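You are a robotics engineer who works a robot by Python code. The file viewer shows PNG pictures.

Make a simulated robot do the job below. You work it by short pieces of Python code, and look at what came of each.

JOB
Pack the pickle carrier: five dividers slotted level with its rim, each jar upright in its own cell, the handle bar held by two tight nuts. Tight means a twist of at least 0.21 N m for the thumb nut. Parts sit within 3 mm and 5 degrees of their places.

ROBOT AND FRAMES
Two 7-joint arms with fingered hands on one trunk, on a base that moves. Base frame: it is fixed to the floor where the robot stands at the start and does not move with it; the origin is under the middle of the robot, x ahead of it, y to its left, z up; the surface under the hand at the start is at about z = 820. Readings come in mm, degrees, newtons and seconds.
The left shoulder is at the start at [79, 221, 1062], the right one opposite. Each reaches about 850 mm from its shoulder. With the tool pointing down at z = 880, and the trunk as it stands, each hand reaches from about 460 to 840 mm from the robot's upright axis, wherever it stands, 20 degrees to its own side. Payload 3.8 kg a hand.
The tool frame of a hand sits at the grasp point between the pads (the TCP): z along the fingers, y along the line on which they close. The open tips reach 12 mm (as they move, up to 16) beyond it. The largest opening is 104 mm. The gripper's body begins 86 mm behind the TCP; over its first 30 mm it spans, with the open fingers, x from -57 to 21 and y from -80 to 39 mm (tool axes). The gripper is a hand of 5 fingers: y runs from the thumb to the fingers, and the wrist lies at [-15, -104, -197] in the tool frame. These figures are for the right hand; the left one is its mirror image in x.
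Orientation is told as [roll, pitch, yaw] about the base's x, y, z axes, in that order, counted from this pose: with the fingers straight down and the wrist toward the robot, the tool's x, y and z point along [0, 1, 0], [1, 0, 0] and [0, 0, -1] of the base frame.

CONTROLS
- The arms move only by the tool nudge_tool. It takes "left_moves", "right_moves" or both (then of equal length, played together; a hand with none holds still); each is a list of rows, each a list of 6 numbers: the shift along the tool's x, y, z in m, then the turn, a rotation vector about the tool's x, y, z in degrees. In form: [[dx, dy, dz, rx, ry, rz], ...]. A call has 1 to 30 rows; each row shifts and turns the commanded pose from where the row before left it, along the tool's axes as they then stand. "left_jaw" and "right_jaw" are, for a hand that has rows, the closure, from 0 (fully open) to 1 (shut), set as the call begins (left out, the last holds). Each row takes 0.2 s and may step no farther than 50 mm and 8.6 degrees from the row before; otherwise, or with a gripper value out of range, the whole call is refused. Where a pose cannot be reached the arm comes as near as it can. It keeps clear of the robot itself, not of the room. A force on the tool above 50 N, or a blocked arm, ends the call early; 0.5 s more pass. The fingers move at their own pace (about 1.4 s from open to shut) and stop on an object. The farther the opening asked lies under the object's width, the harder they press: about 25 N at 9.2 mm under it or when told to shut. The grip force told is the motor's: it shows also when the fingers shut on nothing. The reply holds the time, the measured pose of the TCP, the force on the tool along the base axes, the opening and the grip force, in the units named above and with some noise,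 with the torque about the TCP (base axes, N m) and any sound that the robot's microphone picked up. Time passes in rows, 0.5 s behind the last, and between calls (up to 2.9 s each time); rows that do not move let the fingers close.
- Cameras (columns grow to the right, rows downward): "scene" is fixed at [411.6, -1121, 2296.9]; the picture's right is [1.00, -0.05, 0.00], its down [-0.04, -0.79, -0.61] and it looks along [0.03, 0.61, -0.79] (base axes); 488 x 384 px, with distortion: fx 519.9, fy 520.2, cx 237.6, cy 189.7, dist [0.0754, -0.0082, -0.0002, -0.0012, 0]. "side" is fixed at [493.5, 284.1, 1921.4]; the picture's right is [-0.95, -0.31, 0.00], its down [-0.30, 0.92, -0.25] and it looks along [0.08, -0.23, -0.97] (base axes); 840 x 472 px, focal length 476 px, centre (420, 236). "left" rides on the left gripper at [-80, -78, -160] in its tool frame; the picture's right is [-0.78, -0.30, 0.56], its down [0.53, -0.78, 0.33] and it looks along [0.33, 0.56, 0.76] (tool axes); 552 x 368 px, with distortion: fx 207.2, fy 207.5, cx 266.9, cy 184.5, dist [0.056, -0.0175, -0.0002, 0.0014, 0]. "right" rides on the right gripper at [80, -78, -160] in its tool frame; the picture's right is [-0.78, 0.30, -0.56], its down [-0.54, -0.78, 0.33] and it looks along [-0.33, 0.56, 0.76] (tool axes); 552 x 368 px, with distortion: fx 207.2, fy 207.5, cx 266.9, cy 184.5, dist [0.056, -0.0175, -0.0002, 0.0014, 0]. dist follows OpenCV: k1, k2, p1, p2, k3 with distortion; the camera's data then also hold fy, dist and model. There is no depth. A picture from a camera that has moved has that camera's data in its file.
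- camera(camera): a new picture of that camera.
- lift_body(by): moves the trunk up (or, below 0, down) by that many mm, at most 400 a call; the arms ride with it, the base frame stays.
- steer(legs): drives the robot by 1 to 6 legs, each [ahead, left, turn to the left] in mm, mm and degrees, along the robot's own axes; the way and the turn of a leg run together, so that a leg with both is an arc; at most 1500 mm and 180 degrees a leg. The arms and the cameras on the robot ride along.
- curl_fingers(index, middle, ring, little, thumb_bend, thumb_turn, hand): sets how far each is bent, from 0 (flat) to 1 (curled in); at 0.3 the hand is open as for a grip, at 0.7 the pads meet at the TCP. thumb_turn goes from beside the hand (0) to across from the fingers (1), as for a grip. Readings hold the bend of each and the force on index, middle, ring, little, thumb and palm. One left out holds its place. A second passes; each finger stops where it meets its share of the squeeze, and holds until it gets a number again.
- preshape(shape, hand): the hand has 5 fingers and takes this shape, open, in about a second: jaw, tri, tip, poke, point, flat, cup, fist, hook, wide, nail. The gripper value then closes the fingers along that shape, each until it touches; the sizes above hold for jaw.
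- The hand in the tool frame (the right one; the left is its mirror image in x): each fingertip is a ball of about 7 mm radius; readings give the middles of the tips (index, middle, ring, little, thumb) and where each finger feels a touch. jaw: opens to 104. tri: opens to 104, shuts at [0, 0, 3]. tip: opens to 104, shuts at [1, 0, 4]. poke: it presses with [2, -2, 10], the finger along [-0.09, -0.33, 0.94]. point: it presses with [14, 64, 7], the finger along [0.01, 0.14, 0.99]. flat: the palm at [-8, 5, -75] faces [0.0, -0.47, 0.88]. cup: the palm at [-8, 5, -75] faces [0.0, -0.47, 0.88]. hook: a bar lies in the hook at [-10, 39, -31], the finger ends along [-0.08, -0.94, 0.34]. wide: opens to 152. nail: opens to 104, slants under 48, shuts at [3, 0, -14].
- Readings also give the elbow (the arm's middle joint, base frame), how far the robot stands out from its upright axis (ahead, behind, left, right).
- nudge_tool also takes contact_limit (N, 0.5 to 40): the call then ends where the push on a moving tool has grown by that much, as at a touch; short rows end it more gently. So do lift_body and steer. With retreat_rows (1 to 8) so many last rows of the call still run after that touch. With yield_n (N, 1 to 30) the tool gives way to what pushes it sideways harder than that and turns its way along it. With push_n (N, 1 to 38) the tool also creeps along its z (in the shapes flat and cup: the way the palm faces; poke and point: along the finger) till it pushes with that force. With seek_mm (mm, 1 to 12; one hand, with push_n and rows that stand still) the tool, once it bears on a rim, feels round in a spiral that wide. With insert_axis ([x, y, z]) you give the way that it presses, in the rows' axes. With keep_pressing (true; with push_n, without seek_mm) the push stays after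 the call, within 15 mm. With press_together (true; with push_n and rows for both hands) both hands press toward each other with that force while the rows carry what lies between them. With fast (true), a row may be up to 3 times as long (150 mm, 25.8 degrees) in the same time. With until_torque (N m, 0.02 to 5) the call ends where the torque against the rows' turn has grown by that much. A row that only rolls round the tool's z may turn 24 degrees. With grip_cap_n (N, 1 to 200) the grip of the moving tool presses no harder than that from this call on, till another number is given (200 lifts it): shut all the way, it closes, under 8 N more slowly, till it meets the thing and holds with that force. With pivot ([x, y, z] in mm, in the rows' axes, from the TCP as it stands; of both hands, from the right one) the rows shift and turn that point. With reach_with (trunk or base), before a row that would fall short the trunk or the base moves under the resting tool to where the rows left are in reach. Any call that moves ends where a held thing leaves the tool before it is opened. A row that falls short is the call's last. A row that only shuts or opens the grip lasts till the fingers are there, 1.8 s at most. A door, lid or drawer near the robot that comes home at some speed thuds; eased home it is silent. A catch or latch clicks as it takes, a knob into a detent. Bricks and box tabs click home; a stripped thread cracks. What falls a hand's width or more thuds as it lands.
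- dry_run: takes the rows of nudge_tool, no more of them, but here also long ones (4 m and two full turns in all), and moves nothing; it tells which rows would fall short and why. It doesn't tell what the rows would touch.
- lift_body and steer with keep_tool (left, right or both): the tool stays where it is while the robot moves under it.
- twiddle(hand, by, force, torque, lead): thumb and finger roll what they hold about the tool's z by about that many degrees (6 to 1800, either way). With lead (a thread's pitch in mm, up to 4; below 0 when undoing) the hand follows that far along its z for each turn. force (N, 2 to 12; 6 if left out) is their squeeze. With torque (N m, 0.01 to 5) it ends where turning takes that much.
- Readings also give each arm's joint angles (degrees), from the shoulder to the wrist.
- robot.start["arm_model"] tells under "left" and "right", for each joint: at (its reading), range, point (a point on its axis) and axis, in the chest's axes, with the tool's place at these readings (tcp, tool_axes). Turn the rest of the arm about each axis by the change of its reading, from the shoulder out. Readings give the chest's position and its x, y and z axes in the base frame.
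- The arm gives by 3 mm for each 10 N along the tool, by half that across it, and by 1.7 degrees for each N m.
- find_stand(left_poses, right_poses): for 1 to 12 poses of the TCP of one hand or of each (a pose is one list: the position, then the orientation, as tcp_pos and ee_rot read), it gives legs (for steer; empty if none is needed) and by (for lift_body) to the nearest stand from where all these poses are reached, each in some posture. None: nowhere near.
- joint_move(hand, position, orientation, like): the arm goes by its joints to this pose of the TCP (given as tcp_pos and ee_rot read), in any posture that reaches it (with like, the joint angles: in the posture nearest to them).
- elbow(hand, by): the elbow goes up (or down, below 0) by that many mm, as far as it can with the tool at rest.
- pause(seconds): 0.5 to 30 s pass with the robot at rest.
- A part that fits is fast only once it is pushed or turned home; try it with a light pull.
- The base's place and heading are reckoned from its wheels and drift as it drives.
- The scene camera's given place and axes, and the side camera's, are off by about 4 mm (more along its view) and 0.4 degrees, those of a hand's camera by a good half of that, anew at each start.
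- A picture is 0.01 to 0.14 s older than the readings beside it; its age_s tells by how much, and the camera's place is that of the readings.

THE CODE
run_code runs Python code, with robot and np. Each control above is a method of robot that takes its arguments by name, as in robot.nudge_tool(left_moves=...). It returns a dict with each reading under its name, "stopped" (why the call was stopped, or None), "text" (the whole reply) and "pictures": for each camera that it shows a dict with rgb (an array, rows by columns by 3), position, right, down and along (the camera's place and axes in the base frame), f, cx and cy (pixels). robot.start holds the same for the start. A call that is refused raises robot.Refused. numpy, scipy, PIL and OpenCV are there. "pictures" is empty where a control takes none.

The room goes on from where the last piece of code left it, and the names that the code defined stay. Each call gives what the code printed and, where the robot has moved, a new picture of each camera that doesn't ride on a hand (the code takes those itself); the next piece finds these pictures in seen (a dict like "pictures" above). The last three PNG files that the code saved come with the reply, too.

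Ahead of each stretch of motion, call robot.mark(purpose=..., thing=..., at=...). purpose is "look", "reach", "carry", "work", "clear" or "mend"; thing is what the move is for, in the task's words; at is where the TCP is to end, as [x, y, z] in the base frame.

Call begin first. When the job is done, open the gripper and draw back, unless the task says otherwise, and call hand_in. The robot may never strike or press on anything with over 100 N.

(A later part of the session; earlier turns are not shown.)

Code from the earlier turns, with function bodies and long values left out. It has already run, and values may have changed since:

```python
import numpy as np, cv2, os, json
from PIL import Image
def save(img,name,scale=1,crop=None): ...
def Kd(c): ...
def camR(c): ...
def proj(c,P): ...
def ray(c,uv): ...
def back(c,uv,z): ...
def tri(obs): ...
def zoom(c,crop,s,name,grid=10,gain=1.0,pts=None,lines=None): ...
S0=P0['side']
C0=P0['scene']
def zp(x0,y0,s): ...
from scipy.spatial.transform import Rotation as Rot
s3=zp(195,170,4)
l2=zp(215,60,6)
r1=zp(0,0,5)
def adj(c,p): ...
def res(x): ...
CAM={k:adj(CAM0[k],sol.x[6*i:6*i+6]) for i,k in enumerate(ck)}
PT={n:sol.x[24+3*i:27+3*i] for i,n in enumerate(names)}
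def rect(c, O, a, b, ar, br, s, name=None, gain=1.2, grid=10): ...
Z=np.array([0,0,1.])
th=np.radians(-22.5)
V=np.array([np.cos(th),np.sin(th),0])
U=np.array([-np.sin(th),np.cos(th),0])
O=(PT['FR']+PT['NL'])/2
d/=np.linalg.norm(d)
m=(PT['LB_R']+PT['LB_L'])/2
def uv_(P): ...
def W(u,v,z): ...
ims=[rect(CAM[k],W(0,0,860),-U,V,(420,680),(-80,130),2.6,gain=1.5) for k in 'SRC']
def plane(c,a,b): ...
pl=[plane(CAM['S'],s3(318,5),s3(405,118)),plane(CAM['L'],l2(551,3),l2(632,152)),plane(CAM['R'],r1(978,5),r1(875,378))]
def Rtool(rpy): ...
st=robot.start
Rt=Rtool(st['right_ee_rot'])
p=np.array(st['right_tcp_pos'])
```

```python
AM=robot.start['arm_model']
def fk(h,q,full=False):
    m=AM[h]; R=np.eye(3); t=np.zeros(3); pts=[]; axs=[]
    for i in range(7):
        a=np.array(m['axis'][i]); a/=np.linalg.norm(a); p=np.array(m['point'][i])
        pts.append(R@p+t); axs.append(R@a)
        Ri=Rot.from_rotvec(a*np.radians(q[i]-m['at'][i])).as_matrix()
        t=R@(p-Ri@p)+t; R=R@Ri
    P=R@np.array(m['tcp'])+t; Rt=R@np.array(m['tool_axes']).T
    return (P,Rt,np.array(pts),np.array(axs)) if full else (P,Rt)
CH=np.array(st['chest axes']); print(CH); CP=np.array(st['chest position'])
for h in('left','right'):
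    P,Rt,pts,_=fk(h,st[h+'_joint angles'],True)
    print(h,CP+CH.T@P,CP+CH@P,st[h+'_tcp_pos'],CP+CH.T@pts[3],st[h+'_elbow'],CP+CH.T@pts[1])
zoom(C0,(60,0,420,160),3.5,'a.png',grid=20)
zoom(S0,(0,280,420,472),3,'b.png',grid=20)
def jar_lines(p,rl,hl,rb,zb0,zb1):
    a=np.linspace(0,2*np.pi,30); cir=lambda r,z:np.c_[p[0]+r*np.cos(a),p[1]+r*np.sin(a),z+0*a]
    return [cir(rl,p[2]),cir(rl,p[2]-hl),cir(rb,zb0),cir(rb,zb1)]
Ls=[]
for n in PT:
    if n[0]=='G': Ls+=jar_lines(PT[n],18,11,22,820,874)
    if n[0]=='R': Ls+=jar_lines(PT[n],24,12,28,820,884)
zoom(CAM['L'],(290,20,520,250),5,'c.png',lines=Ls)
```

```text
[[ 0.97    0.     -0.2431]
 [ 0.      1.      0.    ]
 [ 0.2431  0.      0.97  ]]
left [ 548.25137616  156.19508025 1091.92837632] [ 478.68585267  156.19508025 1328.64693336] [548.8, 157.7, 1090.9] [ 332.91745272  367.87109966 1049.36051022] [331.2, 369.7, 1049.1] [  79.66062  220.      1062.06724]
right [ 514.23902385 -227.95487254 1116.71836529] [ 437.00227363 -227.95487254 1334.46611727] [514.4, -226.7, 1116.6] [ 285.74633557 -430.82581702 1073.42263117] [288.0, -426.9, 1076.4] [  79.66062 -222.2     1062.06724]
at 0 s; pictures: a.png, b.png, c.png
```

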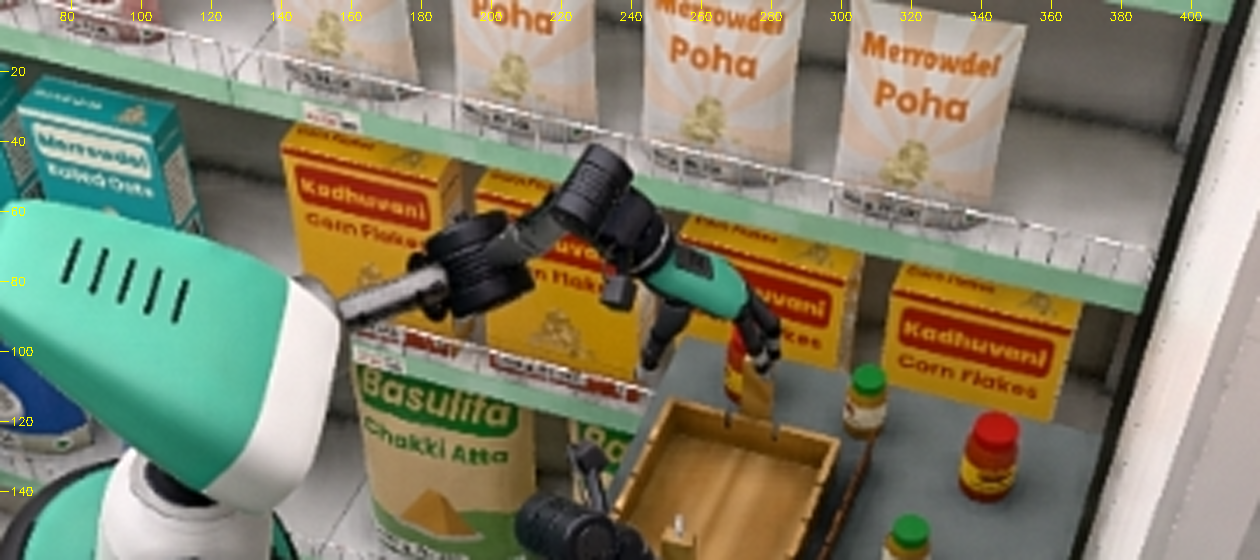

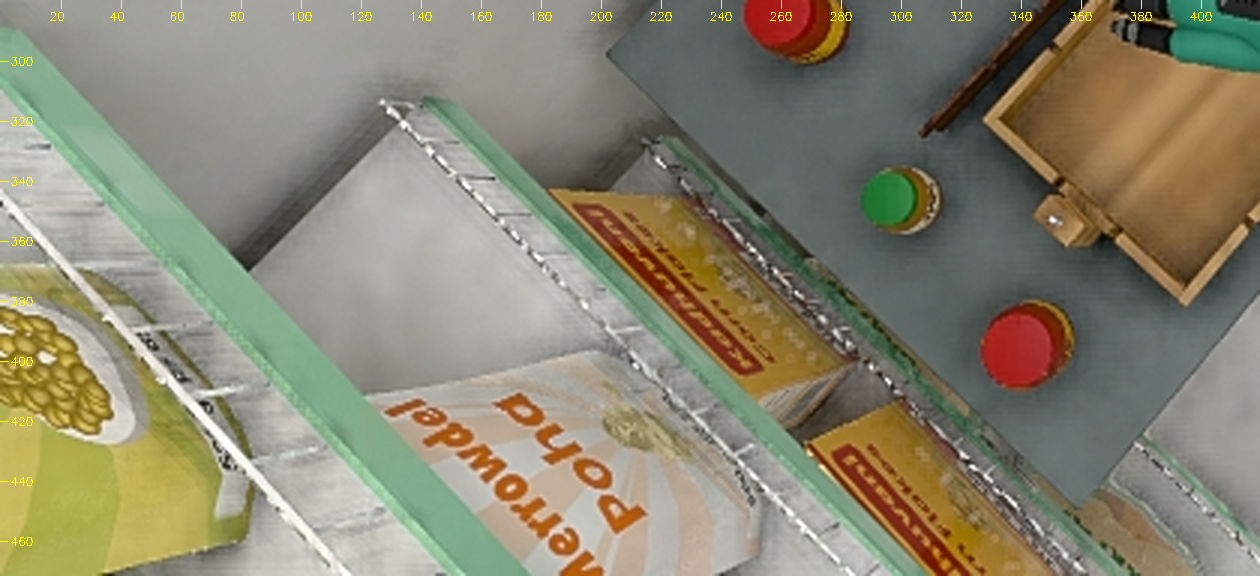

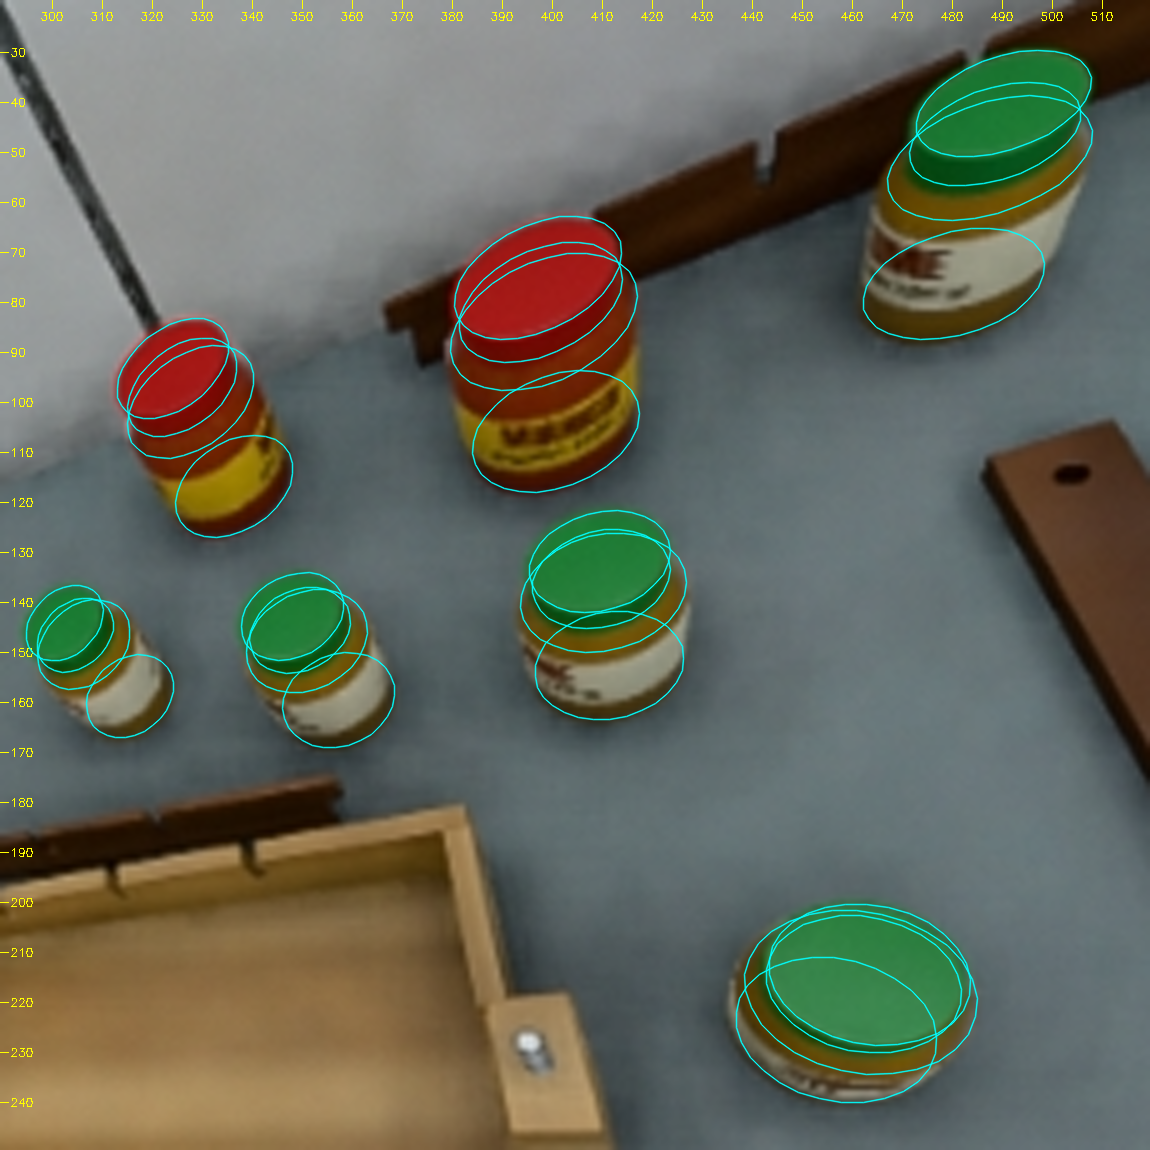

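```python
s5=zp(0,280,3); c2=zp(60,0,3.5)
X,e=tri([(CAM['S'],s5(425,97)),(CAM['C'],c2(1147,288))]); print('shelf',uv_(X),e)
def ik(h,P,Rt,q0,iters=60):
    lo,hi=np.array(AM[h]['range']).T; q=np.array(q0,float)
    for it in range(iters):
        p,R,pts,ax=fk(h,q,True)
        e=np.r_[P-p,200*Rot.from_matrix(Rt@R.T).as_rotvec()]
        if np.linalg.norm(e)<0.2: break
        J=np.vstack([np.cross(ax,p-pts).T,200*ax.T])
        free=np.ones(7,bool)
        for _ in range(3):
            Jf=J*free; dq=np.degrees(Jf.T@np.linalg.solve(Jf@Jf.T+25*np.eye(6),e))
            bad=((q<=lo+1e-6)&(dq<0))|((q>=hi-1e-6)&(dq>0))
            if not bad.any(): break
            free&=~bad
        dq*=min(1,15/max(1e-9,np.abs(dq).max())); q=np.clip(q+dq,lo,hi)
    return q,np.linalg.norm(e),pts
def chest_at(u0,v0,hd,dz=0):
    a=np.radians(-22.5+hd); Rz=Rot.from_euler('z',a).as_matrix()
    return W(u0,v0,0)+Rz@np.array([41.2,0,1071.5+dz]),Rz@CH.T
def ev(h,u,v,z,yaw,stand,q0=None):
    cp,cr=chest_at(*stand)
    q,e,pts=ik(h,cr.T@(W(u,v,z)-cp),cr.T@Rtool([0,0,yaw-22.5]),AM[h]['at'] if q0 is None else q0)
    return q,e,uv_(cp+cr@pts[3]),np.linalg.norm(pts[5]-pts[1])
tests=[('LB','right',-238,333,853,0),('LBup','right',-238,333,950,0),('LB','left',-270,333,853,0),('LA','left',25,125,855,0),('LA','right',25,125,855,0),('insL','right',0,-27,865,0),('insL','right',0,27,865,0),('insL','left',0,-27,865,0),('insL','left',0,27,865,0),
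('S3','right',-547,-51,853,0),('S3up','right',-547,-51,950,0),('S1','right',-547,101,853,0),('insS','right',54,0,865,90),('insS','right',-54,0,865,90),('insSup','right',-54,0,950,90),
('R3','left',163,257,900,0),('R2','left',-53,304,900,0),('R2up','left',-53,304,980,0),('R4','left',220,-32,900,0),('R4up','left',220,-32,1000,0),('R1','right',-178,273,900,0),('G2','right',-295,277,890,0),
('bar','right',-303,52,825,90),('barput','right',0,0,990,0),('nutB','right',-240,-57,825,0),('nutput','right',-135,0,985,0),('nutput','left',135,0,985,0),('nutput','right',135,0,985,45)]
for stand in [(-200,-440,0),(-230,-430,0),(-250,-430,10)]:
    print(stand)
    for n,h,*p in tests:
        q,e,el,d=ev(h,*p,stand); print('  ',n,h,round(e,1),np.round(q),el,round(d))
```

```text
shelf [347.4 366.9 976.5] [array([-0.5, -0.1]), array([-0.2,  0.1])]
(-200, -440, 0)
   LB right 0.1 [  95.   -1.  -63.   32. -137.   64. -147.] [-389.8  -70.4 1029.2] 612
   LBup right 0.0 [ 106.   -5.  -60.   25. -133.   70. -153.] [-372.6  -71.8 1084.4] 618
   LB left 33.3 [ 97. -16. -63.  19.  36. -62.  39.] [-116.8 -101.2 1060. ] 622
   LA left 0.1 [ 59.  55. -40. 116.  46. -83.  44.] [ 248.1 -212.8  948.6] 381
   LA right 0.1 [  93.  -20.  -78.   56. -143.   86. -108.] [-295.2  -98.8 1018.7] 575
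   insL right 0.0 [  92.  -11.  -82.   94. -139.  107.  -86.] [-336.   -85.3 1005.1] 466
   insL right 0.1 [  92.  -10.  -80.   86. -141.  101.  -94.] [-339.6  -84.  1006.1] 495
   insL left 14.9 [ 57.  72. -40. 144.  55. -87.  62.] [ 293.5 -271.5  998.2] 250
   insL left 0.0 [ 51.  63. -35. 137.  48. -89.  56.] [ 274.6 -252.8  960.4] 283
   S3 right 0.9 [  59.  120.  -56.  144. -110.   39. -135.] [-685.3 -438.6 1163. ] 250
   S3up right 0.0 [  72.  121.  -45.  141.  -86.   55. -148.] [-681.7 -462.2 1150.6] 263
   S1 right 0.1 [  57.   81.  -41.  115. -116.   63. -145.] [-706.  -298.7 1027.7] 384
   insS right 105.0 [ 113.    5.  -99.   83.  -88.   45. -172.] [-420.6  -67.5 1042.3] 500
   insS right 134.9 [ 108.   30.  -93.  105.  -97.   51. -172.] [-535.2 -100.3 1136. ] 428
   insSup right 140.2 [  97.   30.  -69.  102.  -94.   67. -172.] [-552.6  -99.9 1093.5] 437
   R3 left 0.0 [ 77.  45. -38.  72.  53. -76.  11.] [ 216.1 -154.8  985.1] 537
   R2 left 0.0 [ 88.  20. -51.  61.  41. -77.  29.] [  99.5  -84.  1001.4] 564
   R2up left 0.0 [ 97.  18. -50.  56.  43. -83.  26.] [  87.4  -74.9 1045.1] 575
   R4 left 0.0 [ 62. 124. -53. 131.  95. -40.  19.] [ 276.3 -454.5 1172.3] 312
   R4up left 0.1 [  22.   57.   40.  126.   70. -111.   13.] [ 277.3 -317.5  925.3] 338
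   R1 right 0.0 [  95.    3.  -65.   55. -139.   78. -133.] [-410.5  -69.  1028.5] 577
   G2 right 0.0 [  89.   21.  -60.   69. -136.   78. -140.] [-499.5  -83.6 1004. ] 545
   bar right 82.9 [ 146.   40. -147.  125. -103.   14. -172.] [-595.6 -168.1 1198.9] 339
   barput right 0.1 [ 110.  -12.  -74.   86. -124.  108.  -92.] [-331.2  -83.2 1097.2] 496
   nutB right 0.0 [  73.   37.  -74.  142. -148.  108.  -93.] [-572.8 -141.9  938. ] 262
   nutput right 0.0 [ 102.   12.  -68.  113. -123.  113.  -93.] [-455.3  -68.9 1064. ] 392
   nutput left 0.0 [ 25.  70.  22. 131.  73. -97.  32.] [ 299.8 -317.4  980.4] 311
   nutput right 16.8 [ 133.  -23.  -98.   61.  -83.   58. -134.] [-279.8 -117.9 1148.1] 568
(-230, -430, 0)
   LB right 0.2 [  95.   -4.  -64.   33. -138.   65. -144.] [-406.6  -62.1 1029.2] 612
   LBup right 0.0 [ 106.   -7.  -61.   26. -134.   71. -149.] [-390.1  -64.1 1084. ] 618
   LB left 7.7 [ 97. -14. -61.  20.  38. -62.  36.] [-136.2  -85.8 1063.1] 622
   LA left 0.0 [ 55.  60. -36. 117.  49. -80.  42.] [ 236.  -226.7  957.6] 374
   LA right 21.0 [ 109.  -23. -100.   52. -116.   76.  -98.] [-309.8  -93.5 1047.3] 586
   insL right 0.0 [  93.  -17.  -83.   88. -139.  106.  -85.] [-337.2  -84.4 1012.7] 488
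   insL right 0.0 [  93.  -16.  -81.   80. -141.  100.  -93.] [-340.6  -82.9 1013. ] 514
   insL left 21.0 [ 42.  82. -25. 144.  61. -79.  58.] [ 278.2 -300.8 1026.1] 250
   insL left 0.0 [ 44.  73. -27. 139.  52. -82.  55.] [ 265.8 -277.8  988.1] 274
   S3 right 17.8 [  42.  124.  -40.  144. -105.   34. -130.] [-705.2 -399.6 1200.4] 250
   S3up right 6.9 [  68.  120.  -39.  144.  -85.   57. -142.] [-713.3 -442.  1156.8] 250
   S1 right 0.0 [  57.   79.  -42.  120. -119.   66. -139.] [-733.9 -282.9 1022. ] 364
   insS right 142.5 [ 107.    3.  -91.   78.  -96.   51. -172.] [-429.9  -65.3 1128.5] 518
   insS right 134.5 [ 110.   25.  -95.  100.  -95.   49. -172.] [-533.8  -82.4 1148.5] 443
   insSup right 130.6 [  97.   22.  -69.   98.  -96.   69. -172.] [-549.8  -75.7 1092.8] 453
   R3 left 0.0 [ 76.  48. -36.  72.  55. -76.   8.] [ 198.  -156.7  985.6] 538
   R2 left 0.1 [ 86.  25. -50.  66.  42. -78.  28.] [ 94.2 -84.1 994. ] 552
   R2up left 0.1 [ 95.  23. -48.  62.  45. -85.  25.] [  82.7  -72.6 1036.2] 562
   R4 left 0.0 [ 65. 126. -58. 128. 101. -39.  10.] [ 242.3 -457.8 1169.4] 326
   R4up left 0.0 [  22.   55.   44.  123.   68. -113.    7.] [ 243.  -309.4  917. ] 351
   R1 right 0.0 [  96.   -1.  -67.   53. -139.   79. -131.] [-421.  -60. 1032.] 581
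   G2 right 0.0 [  90.   18.  -62.   70. -137.   80. -136.] [-516.7  -70.1 1004.6] 542
   bar right 72.6 [ 146.   35. -147.  125. -100.   10. -172.] [-604.  -149.2 1211.3] 340
   barput right 0.0 [ 112.  -18.  -75.   79. -124.  106.  -92.] [-333.3  -85.  1105.1] 516
   nutB right 0.0 [  76.   30.  -78.  139. -148.  111.  -89.] [-569.9 -111.5  939.8] 275
   nutput right 0.1 [ 104.    7.  -70.  110. -122.  113.  -90.] [-457.3  -57.2 1073.4] 407
   nutput left 0.0 [  21.   63.   30.  130.   71. -103.   25.] [ 258.8 -309.8  948.8] 316
   nutput right 53.4 [ 128.  -23.  -91.   59.  -94.   61. -129.] [-310.2 -101.5 1127.9] 567
(-250, -430, 10)
   LB right 0.0 [  89.   15.  -62.   55. -141.   74. -135.] [-456.6  -25.8 1002.5] 578
   LBup right 0.2 [  99.   14.  -60.   52. -137.   81. -139.] [-446.9  -20.  1051.3] 584
   LB left 97.7 [ 96. -17. -66.  20.  40. -61.  35.] [-109.9 -111.1 1055. ] 622
   LA left 0.0 [ 65.  45. -44. 108.  47. -81.  34.] [ 204.3 -242.2  940.6] 415
   LA right 0.0 [  93.  -15.  -76.   58. -144.   90. -103.] [-306.3  -63.8 1015.7] 572
   insL right 0.0 [  92.   -9.  -81.   92. -139.  110.  -81.] [-330.1  -52.7 1007.5] 475
   insL right 0.0 [  91.   -8.  -79.   85. -142.  105.  -89.] [-338.   -49.9 1003.9] 498
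   insL left 0.0 [ 48.  64. -32. 142.  51. -86.  50.] [ 251.4 -336.6  959.6] 261
   insL left 0.1 [ 56.  56. -39. 131.  48. -87.  46.] [ 232.9 -294.5  944.1] 314
   S3 right 40.2 [  61.  132.  -62.  144.  -92.   36. -146.] [-705.7 -390.9 1191.3] 250
   S3up right 27.3 [  83.  131.  -52.  144.  -77.   61. -150.] [-712.5 -425.7 1143.1] 250
   S1 right 0.1 [  54.  102.  -46.  128. -114.   53. -129.] [-741.2 -273.8 1107.2] 328
   insS right 66.3 [ 111.    6.  -98.   82.  -88.   46. -172.] [-406.3  -24.6 1038. ] 506
   insS right 71.8 [ 108.   29.  -93.  104.  -95.   51. -172.] [-511.   -34.9 1135.7] 430
   insSup right 74.0 [  99.   27.  -71.  102.  -94.   69. -172.] [-523.7  -31.  1102.5] 438
   R3 left 0.1 [ 86.  31. -43.  55.  54. -73.   1.] [ 158.2 -162.8 1003.8] 578
   R2 left 0.2 [ 92.   9. -53.  48.  44. -72.  21.] [  51.7 -108.  1020. ] 591
   R2up left 0.0 [102.   5. -51.  42.  46. -77.  18.] [  37.4 -101.8 1067.7] 601
   R4 left 0.0 [ 46. 110. -35. 121.  96. -44.  12.] [ 253.9 -461.9 1144.7] 360
   R4up left 0.0 [ 27.  74.  21. 115.  81. -91.  11.] [ 268.  -396.9  998.3] 383
   R1 right 0.0 [  92.   14.  -64.   67. -141.   85. -125.] [-447.9  -23.4 1015.8] 549
   G2 right 0.0 [  85.   32.  -58.   82. -138.   84. -131.] [-541.8  -41.7  993.4] 507
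   bar right 66.3 [ 147.   50. -147.  130. -101.   22. -172.] [-636.9 -116.5 1180.2] 317
   barput right 0.1 [ 111.  -10.  -75.   84. -123.  110.  -87.] [-329.1  -50.8 1103.7] 502
   nutB right 0.0 [  76.   36.  -78.  143. -146.  115.  -81.] [-561.2  -64.2  949.6] 253
   nutput right 0.1 [ 109.   16.  -73.  114. -116.  114.  -83.] [-456.3  -21.4 1093.8] 388
   nutput left 0.1 [ 54.  73. -12. 122.  76. -88.  26.] [ 269.1 -359.8 1011.5] 352
   nutput right 0.1 [ 116.  -23.  -80.   56. -111.   74. -133.] [-271.6  -90.3 1118.9] 576
at 0 s; pictures: none, as the robot has not moved
```

```python
def rows_between(p0,R0,targets):
    rows=[]; p=np.array(p0,float); R=R0
    for P,Rt in targets:
        rows.append(list(R.T@(np.array(P)-p)/1000)+list(np.degrees(Rot.from_matrix(R.T@Rt).as_rotvec())))
        p=np.array(P,float); R=Rt
    return rows
def stand_tf(stand):
    u0,v0,hd=stand; Rz=Rot.from_euler('z',-22.5+hd,degrees=True).as_matrix(); t=W(u0,v0,0)
    return lambda u,v,z,yaw:(Rz.T@(W(u,v,z)-t),Rz.T@Rtool([0,0,yaw-22.5]))
def dry_stand(h,stand,seq):
    f=stand_tf(stand)
    rows=rows_between(st[h+'_tcp_pos'],Rtool(st[h+'_ee_rot']),[f(*s) for s in seq])
    r=robot.dry_run(**{h+'_moves':rows}); return r
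for stand in [(-200,-445,0),(-170,-455,5)]:
    print(stand)
    r=dry_stand('right',stand,[(-238,333,950,0),(-238,333,853,0),(-238,333,960,0),(0,27,1030,0),(0,27,865,0),(0,27,1000,0),(-547,101,950,0),(-547,101,853,0),(-547,101,950,0),(-200,50,1030,60),(54,0,960,90),(54,0,865,90)])
    print(r['text'])
print(r.keys())
```

```text
(-200, -445, 0)
right hand would fall short: row 4, 5, 11, 12 (row 4: the arm would meet the other arm; short by 121.0 mm and 0.0 degrees; the last pose is in reach with the trunk moved by -50.0 mm; with reach_with the robot looks for a place from which the rows are in reach)
right fingertips at the last pose, as now bent (base frame): [[438.0, 311.0, 862.0], [455.0, 312.0, 861.0], [472.0, 312.0, 865.0], [487.0, 310.0, 884.0], [444.0, 194.0, 863.0]]
(-170, -455, 5)
right hand would fall short: row 11, 12 (row 11: joint 7 at its end (1 is at the shoulder); short by 224.0 mm and 25.0 degrees; another posture of the arm reaches the last pose; with reach_with the robot looks for a place from which the rows are in reach)
right fingertips at the last pose, as now bent (base frame): [[471.0, 241.0, 862.0], [488.0, 241.0, 861.0], [505.0, 239.0, 865.0], [520.0, 236.0, 884.0], [467.0, 124.0, 863.0]]
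dict_keys(['stopped', 'text', 'right hand would fall short', 'right fingertips at the last pose, as now bent (base frame)', 'pictures'])
at 0 s; pictures: scene, side
```

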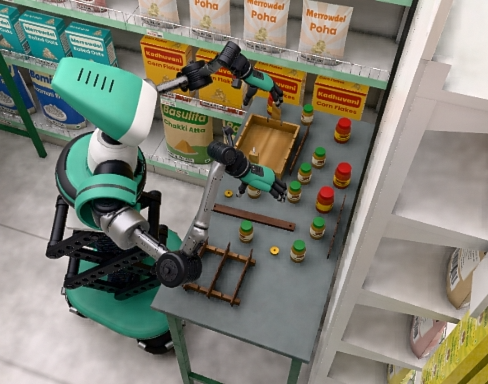

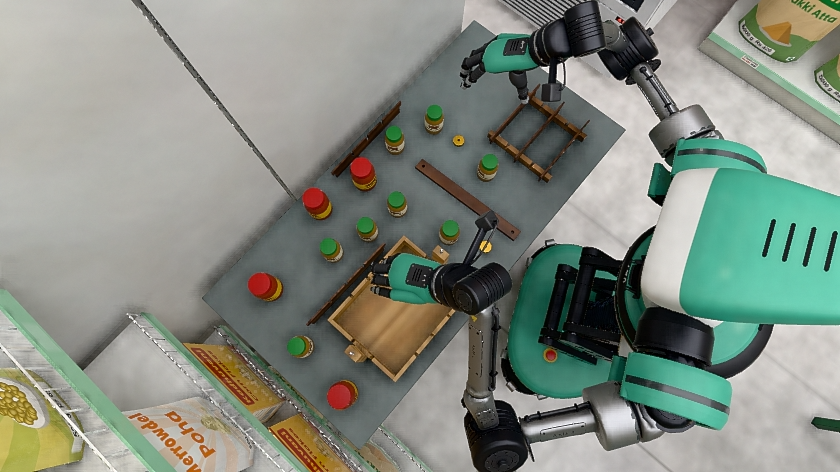

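```python
def un(a): a=np.array(a,float); return a/np.linalg.norm(a)
def rv(a,ang): return Rot.from_rotvec(un(a)*ang).as_matrix()
def pk1(w,p,q):
    p2=p-w*(w@p); q2=q-w*(w@q); return np.arctan2(w@np.cross(p2,q2),p2@q2)
def dec3(w1,w2,w3,R):
    p=w3; q=R@w3; c=w1@w2
    al=(c*(w2@p)-w1@q)/(c*c-1); be=(c*(w1@q)-w2@p)/(c*c-1); x=np.cross(w1,w2)
    g2=(1-al*al-be*be-2*al*be*c)/(x@x)
    if g2<0: return []
    out=[]
    for sg in(1,-1):
        z=al*w1+be*w2+sg*np.sqrt(g2)*x
        t2=pk1(w2,p,z); t1=pk1(w1,z,q)
        R3=(rv(w1,t1)@rv(w2,t2)).T@R; o=un(np.cross(w3,w2)); t3=pk1(w3,o,R3@o)
        out.append(np.degrees([t1,t2,t3]))
    return out
GEO={}
for h in AM:
    m=AM[h]; ax=[un(a) for a in m['axis']]; pt=np.array(m['point']); S=pt[1]; E=pt[3]; Wp=pt[5]
    qs=np.linspace(19,150,600); ds=[np.linalg.norm(E+rv(ax[3],np.radians(q-m['at'][3]))@(Wp-E)-S) for q in qs]
    T=np.array(m['tool_axes']).T
    GEO[h]=dict(ax=ax,S=S,E=E,W=Wp,qs=qs,ds=np.array(ds),T=T,wt=T.T@(Wp-np.array(m['tcp'])),at=np.array(m['at']),rng=np.array(m['range']))
wrap=lambda a:(a+180)%360-180
def ik_all(h,P,Rt,phis=np.arange(-20,130,10)):
    g=GEO[h]; Wt=P+Rt@g['wt']; d=np.linalg.norm(Wt-g['S'])
    if d>g['ds'].max() or d<g['ds'].min(): return []
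    q4=np.interp(-d,-g['ds'],g['qs']); R4=rv(g['ax'][3],np.radians(q4-g['at'][3]))
    w0=un(g['E']+R4@(g['W']-g['E'])-g['S']); e0=g['E']-g['S']; e0=un(e0-w0*(w0@e0)); F0=np.c_[w0,e0,np.cross(w0,e0)]
    w=un(Wt-g['S']); dn=un(np.array([0,0,-1.])+w*w[2]); outw=np.cross(dn,w)*(1 if h=='right' else -1)
    if (outw[1]>0)!=(h=='left') and w[0]>0: outw=-outw
    res=[]
    for ph in phis:
        e=np.cos(np.radians(ph))*dn+np.sin(np.radians(ph))*outw; Ru=np.c_[w,e,np.cross(w,e)]@F0.T
        for a in dec3(*g['ax'][:3],Ru):
            for b in dec3(*g['ax'][4:],(Ru@R4).T@Rt@g['T'].T):
                q=wrap(np.r_[a,q4-g['at'][3],b]+g['at'])
                mg=np.minimum(q-g['rng'][:,0],g['rng'][:,1]-q).min()
                res.append((ph,q,mg,g['S']+Ru@(g['E']-g['S'])))
    return res
def best(h,u,v,z,yaw,stand,branch=None,allr=False):
    cp,cr=chest_at(*stand)
    r=ik_all(h,cr.T@(W(u,v,z)-cp),cr.T@Rtool([0,0,yaw-22.5]))
    if branch is None: branch=1 if h=='right' else -1
    r=[x for x in r if np.sign(x[1][5])==branch and x[2]>-15]
    if allr: return r
    if not r: return None
    x=max(r,key=lambda x:x[2]); return x[0],np.round(x[1]),round(x[2],1),uv_(cp+cr@x[3]),[int(y[0]) for y in r if y[2]>0]
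for stand in [(-200,-445,0),(-200,-460,10),(-230,-460,20)]:
    print(stand)
    for n,h,*p in tests:
        print('  ',n,h,p,best(h,*p,stand), '| flip' if n in('insS','insSup','bar') else '',best(h,*p,stand,-1) if n in('insS','insSup','bar') else '')
```

```text
90), array([106.,  29., -78., 101.,  99., -65.,  -8.]), np.float64(43.4), array([-471.6,  -58. , 1076.3]), [20, 30, 40, 50, 60, 70, 80, 90, 100, 110, 120])
   R3 left [163, 257, 900, 0] (np.int64(60), array([ 94.,  26., -58.,  47.,  60., -67.,   6.]), np.float64(45.3), array([ 182.9, -170.3, 1031.8]), [-20, -10, 0, 10, 20, 30, 40, 50, 60, 70, 80, 90, 100, 110, 120])  
   R2 left [-53, 304, 900, 0] None  
   R2up left [-53, 304, 980, 0] None  
   R4 left [220, -32, 900, 0] (np.int64(40), array([ 26.,  53.,  12., 123.,  59., -93.,  11.]), np.float64(21.3), array([ 275.7, -397.6,  900.7]), [10, 20, 30, 40, 50, 60, 70, 80, 80, 90, 100, 110, 120])  
   R4up left [220, -32, 1000, 0] (np.int64(60), array([ 54.,  78., -11., 117.,  81., -86.,  21.]), np.float64(26.7), array([ 323. , -406. , 1029.6]), [30, 40, 50, 60, 70, 80, 90, 100, 110, 120])  
   R1 right [-178, 273, 900, 0] (np.int64(100), array([ 111.,   22.,  -96.,   65., -113.,   68., -121.]), np.float64(45.0), array([-436.3,  -53.4, 1095.3]), [-10, 40, 50, 60, 70, 80, 90, 100, 110, 120])  
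   G2 right [-295, 277, 890, 0] (np.int64(100), array([ 115.,   39., -103.,   76., -109.,   62., -126.]), np.float64(44.1), array([-523.1,  -78. , 1102.4]), [30, 40, 50, 60, 70, 80, 90, 100, 100, 110, 110, 120, 120])  
   bar right [-303, 52, 825, 90] (np.int64(70), array([ 63.,  63., -47., 108., -80.,  72., 136.]), np.float64(35.7), array([-627.3, -173.6,  975.4]), [20, 30, 40, 50, 60, 70, 80, 90, 100, 100, 110, 110, 120]) | flip (np.int64(70), array([ 63.,  63., -47., 108., 100., -72., -44.]), np.float64(35.7), array([-627.3, -173.6,  975.4]), [20, 30, 40, 50, 60, 70, 80, 90, 100, 100, 110, 110, 120])
   barput right [0, 0, 990, 0] (np.int64(120), array([ 128.,    3.,  -91.,   92., -103.,   95.,  -82.]), np.float64(20.4), array([-343.5,  -81.4, 1180.1]), [90, 100, 110, 120])  
   nutB right [-240, -57, 825, 0] (np.int64(-10), array([   5.,  -14.,  -28.,  146.,  144.,  105., -171.]), np.float64(-2.4), array([-323.8, -375.4,  781.6]), [])  
   nutput right [-135, 0, 985, 0] (np.int64(120), array([134.,  29., -96., 119., -99.,  90., -82.]), np.float64(24.6), array([-478.9,  -92.1, 1194.3]), [90, 100, 110, 120])  
   nutput left [135, 0, 985, 0] (np.int64(70), array([ 84.,  71., -46., 121.,  75., -85.,  36.]), np.float64(22.9), array([ 316.4, -351.8, 1042.1]), [30, 40, 50, 60, 70, 80, 90, 90, 100, 100, 110, 120])  
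   nutput right [135, 0, 985, 45] (np.int64(120), array([ 126.,  -11.,  -93.,   68.,  -95.,   65., -131.]), np.float64(12.3), array([-276.3,  -99.4, 1164.2]), [60, 70, 80, 90, 100, 110, 120])  
(-230, -460, 20)
   LB right [-238, 333, 853, 0] (np.int64(90), array([ 103.,   37.,  -91.,   63., -118.,   64., -127.]), np.float64(44.9), array([-467. ,  -21.6, 1058.8]), [-10, 40, 50, 60, 70, 80, 90, 100, 110, 110, 120])  
   LBup right [-238, 333, 950, 0] (np.int64(100), array([ 120.,   35., -104.,   60., -103.,   67., -131.]), np.float64(41.0), array([-459.3,  -27.3, 1125.9]), [-10, 30, 40, 50, 60, 70, 80, 90, 100, 100, 110, 120])  
   LB left [-270, 333, 853, 0] None  
   LA left [25, 125, 855, 0] (np.int64(90), array([100.,  32., -86.,  89.,  62., -63.,  43.]), np.float64(52.0), array([ 216.2, -257.7, 1044.3]), [-10, 0, 10, 20, 30, 40, 50, 60, 70, 80, 90, 100, 110, 120])  
   LA right [25, 125, 855, 0] (np.int64(100), array([ 105.,    7.,  -93.,   73., -126.,   86.,  -92.]), np.float64(29.3), array([-314.9,  -32.1, 1064.5]), [10, 20, 60, 70, 80, 90, 100, 110, 120])  
   insL right [0, -27, 865, 0] (np.int64(120), array([ 120.,    7., -104.,  103., -110.,   91.,  -64.]), np.float64(24.1), array([-322.3,  -40. , 1137.7]), [80, 90, 100, 110, 120])  
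   insL right [0, 27, 865, 0] (np.int64(120), array([ 121.,   10., -106.,   96., -111.,   86.,  -71.]), np.float64(29.3), array([-333.1,  -36.6, 1137.2]), [10, 20, 70, 80, 90, 100, 110, 120])  
   insL left [0, -27, 865, 0] (np.int64(60), array([ 62.,  38., -47., 127.,  42., -93.,  43.]), np.float64(16.6), array([ 225.5, -336.5,  913.3]), [-10, 0, 10, 20, 30, 40, 50, 60, 70, 80, 90, 100, 110, 110, 120, 120])  
   insL left [0, 27, 865, 0] (np.int64(70), array([ 76.,  38., -60., 115.,  48., -84.,  46.]), np.float64(28.8), array([ 231.5, -304. ,  960.6]), [-10, 0, 10, 20, 30, 40, 50, 60, 70, 80, 90, 100, 110, 110, 120, 120])  
   S3 right [-547, -51, 853, 0] None  
   S3up right [-547, -51, 950, 0] (np.int64(20), array([ -10.,   39.,   77.,  148., -110.,  115., -162.]), np.float64(-3.6), array([-630.2, -315.3,  867.5]), [])  
   S1 right [-547, 101, 853, 0] (np.int64(60), array([ -35.,   60.,   59.,  125., -120.,   73., -151.]), np.float64(19.3), array([-688.8, -296.5,  969.7]), [-10, 30, 40, 50, 50, 60, 60, 70, 70, 80, 90, 100, 110, 120])  
   insS right [54, 0, 865, 90] (np.int64(20), array([  57.,  -10.,  -29.,   89., -145.,   97.,  157.]), np.float64(13.3), array([-277.5, -129.3,  872.4]), [10, 20, 30, 40, 50]) | flip (np.int64(100), array([107.,  19., -93.,  89.,  93., -51.,  -1.]), np.float64(42.4), array([-377.9,  -18.1, 1073.4]), [10, 20, 30, 40, 50, 60, 70, 80, 90, 100, 110, 120])
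   insS right [-54, 0, 865, 90] (np.int64(20), array([  49.,    3.,  -23.,  109., -136.,  105.,  157.]), np.float64(10.1), array([-350.6, -130.1,  837.7]), [0, 10, 20, 30, 40, 50, 120, 120]) | flip (np.int64(60), array([ 70.,  31., -51., 109.,  71., -79.,  -7.]), np.float64(35.4), array([-453. ,  -50.7,  930.5]), [0, 10, 20, 30, 40, 50, 60, 70, 80, 90, 100, 110, 110, 120, 120])
   insSup right [-54, 0, 950, 90] (np.int64(30), array([  64.,    8.,  -26.,  106., -123.,  108.,  168.]), np.float64(3.9), array([-351.9,  -74.5,  896.3]), [20, 30, 40, 120, 120]) | flip (np.int64(80), array([ 97.,  37., -68., 106.,  90., -72.,  -1.]), np.float64(37.6), array([-468.3,  -22.5, 1042.3]), [20, 30, 40, 50, 60, 70, 80, 90, 100, 100, 110, 110, 120, 120])
   R3 left [163, 257, 900, 0] None  
   R2 left [-53, 304, 900, 0] None  
   R2up left [-53, 304, 980, 0] None  
   R4 left [220, -32, 900, 0] (np.int64(60), array([ 56.,  63., -27., 111.,  68., -77.,  14.]), np.float64(32.6), array([ 283.7, -437.5,  972.8]), [-10, 0, 10, 20, 30, 40, 50, 60, 70, 80, 90, 90, 100, 100, 110, 120])  
   R4up left [220, -32, 1000, 0] (np.int64(80), array([122.,  72., -88., 106.,  91., -71.,  17.]), np.float64(37.7), array([ 295.7, -445.2, 1099.8]), [20, 30, 40, 50, 60, 70, 80, 80, 90, 90, 100, 100, 110, 120])  
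   R1 right [-178, 273, 900, 0] (np.int64(100), array([ 115.,   35., -101.,   76., -114.,   71., -114.]), np.float64(44.5), array([-460.5,  -23.4, 1103.8]), [-10, 40, 50, 60, 70, 80, 90, 100, 100, 110, 110, 120])  
   G2 right [-295, 277, 890, 0] (np.int64(90), array([ 110.,   54.,  -94.,   86., -117.,   69., -122.]), np.float64(46.0), array([-550.5,  -52.3, 1080.4]), [30, 40, 50, 60, 70, 80, 90, 100, 100, 110, 110, 120, 120])  
   bar right [-303, 52, 825, 90] (np.int64(50), array([ 28.,  55.,  -5., 116., -93.,  85., 140.]), np.float64(27.7), array([-610.2, -163.8,  903.8]), [20, 30, 40, 50, 60, 70, 80, 90, 90, 100, 110, 120]) | flip (np.int64(50), array([ 28.,  55.,  -5., 116.,  87., -85., -40.]), np.float64(27.7), array([-610.2, -163.8,  903.8]), [20, 30, 40, 50, 60, 70, 80, 90, 90, 100, 110, 120])
   barput right [0, 0, 990, 0] (np.int64(120), array([ 129.,   10.,  -94.,   95., -101.,   97.,  -78.]), np.float64(18.2), array([-340.2,  -52.4, 1184.8]), [100, 110, 120])  
   nutB right [-240, -57, 825, 0] None  
   nutput right [-135, 0, 985, 0] (np.int64(120), array([ 138.,   36., -100.,  122.,  -98.,   93.,  -77.]), np.float64(21.8), array([-475.7,  -58.1, 1198.8]), [100, 100, 110, 110, 120, 120])  
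   nutput left [135, 0, 985, 0] (np.int64(80), array([106.,  60., -72., 111.,  79., -76.,  31.]), np.float64(33.5), array([ 288.1, -384.4, 1077. ]), [30, 40, 50, 60, 70, 80, 90, 90, 100, 100, 110, 110, 120, 120])  
   nutput right [135, 0, 985, 45] (np.int64(110), array([ 120.,   -2.,  -89.,   72., -104.,   72., -126.]), np.float64(20.7), array([-276.5,  -61.5, 1143.8]), [40, 50, 60, 70, 80, 90, 100, 110, 120])
at 0 s; pictures: none, as the robot has not moved
```

```python
def pose6(u,v,z,yaw): return [float(x) for x in W(u,v,z)]+[0,0,yaw-22.5]
Rp=[(-238,333,853,0),(-238,333,940,0),(0,-27,865,0),(0,27,865,0),(-547,-51,853,0),(-547,101,853,0),(54,0,865,90),(-54,0,865,90),(-303,52,825,90),(-135,0,985,0)]
Lp=[(163,257,900,0),(-53,304,900,0),(220,-32,900,0),(87,-60,910,-20),(135,0,985,0),(25,125,855,0)]
r=robot.find_stand(left_poses=[pose6(*p) for p in Lp],right_poses=[pose6(*p) for p in Rp]); print(r['text'])
r=robot.find_stand(right_poses=[pose6(*p) for p in Rp]); print(r['text'])
r=robot.find_stand(left_poses=[pose6(*p) for p in Lp]); print(r['text'])
p0=st['right_tcp_pos']; R0_=Rtool(st['right_ee_rot'])
for z in (860,):
  for x in (360,380,400,420,440,790,810,830,850,870,890,920,950):
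    rows=rows_between(p0,R0_,[([560,-236,950],Rtool([0,0,0])),([x,-236,z],Rtool([0,0,0]))])
    print(x,z,robot.dry_run(right_moves=rows)['text'].split('\n')[0][:230])
```

```text
legs: [[225.0, 225.0, 0.0], [0.0, 0.0, -15.0]]
by: 200.0
legs: [[75.0, 150.0, 0.0], [0.0, 0.0, 15.0]]
by: -100.0
legs: [[150.0, 0.0, 0.0], [0.0, 0.0, -15.0]]
by: 0.0
360 860 right hand would fall short: row 2 (row 2: joint 4 at its end (1 is at the shoulder); short by 77.0 mm and 0.0 degrees; the last pose is in reach with the trunk moved by 150.0 mm; with reach_with the robot looks for a place from w
380 860 right hand would fall short: row 2 (row 2: joint 4 at its end (1 is at the shoulder); short by 57.0 mm and 0.0 degrees; the last pose is in reach with the trunk moved by 100.0 mm; with reach_with the robot looks for a place from w
400 860 right hand would fall short: row 2 (row 2: joint 4 at its end (1 is at the shoulder); short by 36.0 mm and 0.0 degrees; the last pose is in reach with the trunk moved by 100.0 mm; with reach_with the robot looks for a place from w
420 860 right hand would fall short: row 2 (row 2: joint 4 at its end (1 is at the shoulder); short by 14.0 mm and 0.0 degrees; the last pose is in reach with the trunk moved by 50.0 mm; with reach_with the robot looks for a place from wh
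440 860 every row is in reach
790 860 every row is in reach
810 860 right hand would fall short: row 2 (row 2: joint 7 at its end (1 is at the shoulder); short by 7.0 mm and 0.0 degrees; the last pose is in reach with the trunk moved by -50.0 mm; with reach_with the robot looks for a place from wh
830 860 right hand would fall short: row 2 (row 2: joint 7 at its end (1 is at the shoulder); short by 26.0 mm and 0.0 degrees; the last pose is in reach with the trunk moved by -100.0 mm; with reach_with the robot looks for a place from 
850 860 right hand would fall short: row 2 (row 2: joint 7 at its end (1 is at the shoulder); short by 49.0 mm and 0.0 degrees; the last pose is in reach with the trunk moved by -150.0 mm; with reach_with the robot looks for a place from 
870 860 right hand would fall short: row 2 (row 2: joint 7 at its end (1 is at the shoulder); short by 69.0 mm and 0.0 degrees; no clear posture reaches the last pose from here; it does with the base 100.0 mm ahead and 0.0 to the left and
890 860 right hand would fall short: row 2 (row 2: joint 7 at its end (1 is at the shoulder); short by 88.0 mm and 0.0 degrees; no clear posture reaches the last pose from here; it does with the base 100.0 mm ahead and 0.0 to the left and
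920 860 right hand would fall short: row 2 (row 2: joint 7 at its end (1 is at the shoulder); short by 120.0 mm and 0.0 degrees; no clear posture reaches the last pose from here; it does with the base 200.0 mm ahead and 0.0 to the left; w
950 860 right hand would fall short: row 2 (row 2: joint 7 at its end (1 is at the shoulder); short by 151.0 mm and 0.0 degrees; no clear posture reaches the last pose from here; it does with the base 200.0 mm ahead and 0.0 to the left; w
at 0 s; pictures: scene, side
```

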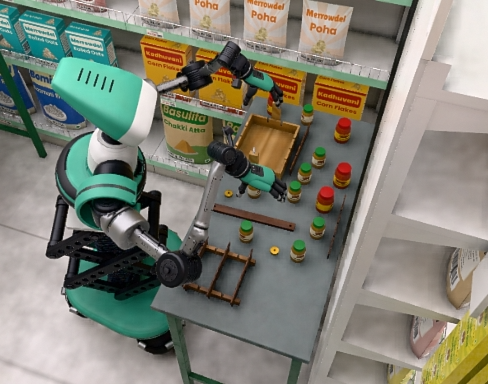

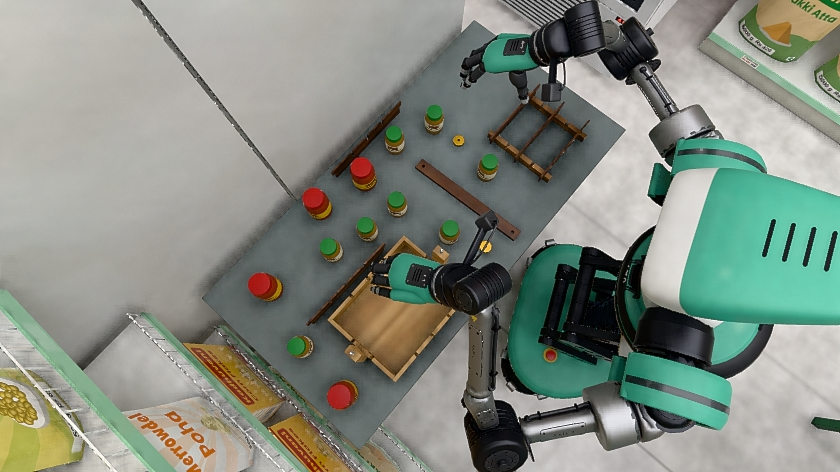

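```python
a=np.linspace(0,2*np.pi,60)
circ=lambda r,z:np.c_[r*np.cos(a),r*np.sin(a),z+0*a]
edge=[W(-712,-134,820),W(283,-134,820)]; edge0=[W(-712,-134,0),W(283,-134,0)]
zoom(CAM['C'],(30,130,330,384),4,'a.png',grid=20,gain=1.4,lines=[edge,edge0])
zoom(CAM['S'],(480,120,840,472),3.2,'b.png',grid=20,gain=1.6,lines=[edge,edge0,circ(316,200)])
```

```text
at 0 s; pictures: a.png, b.png
```

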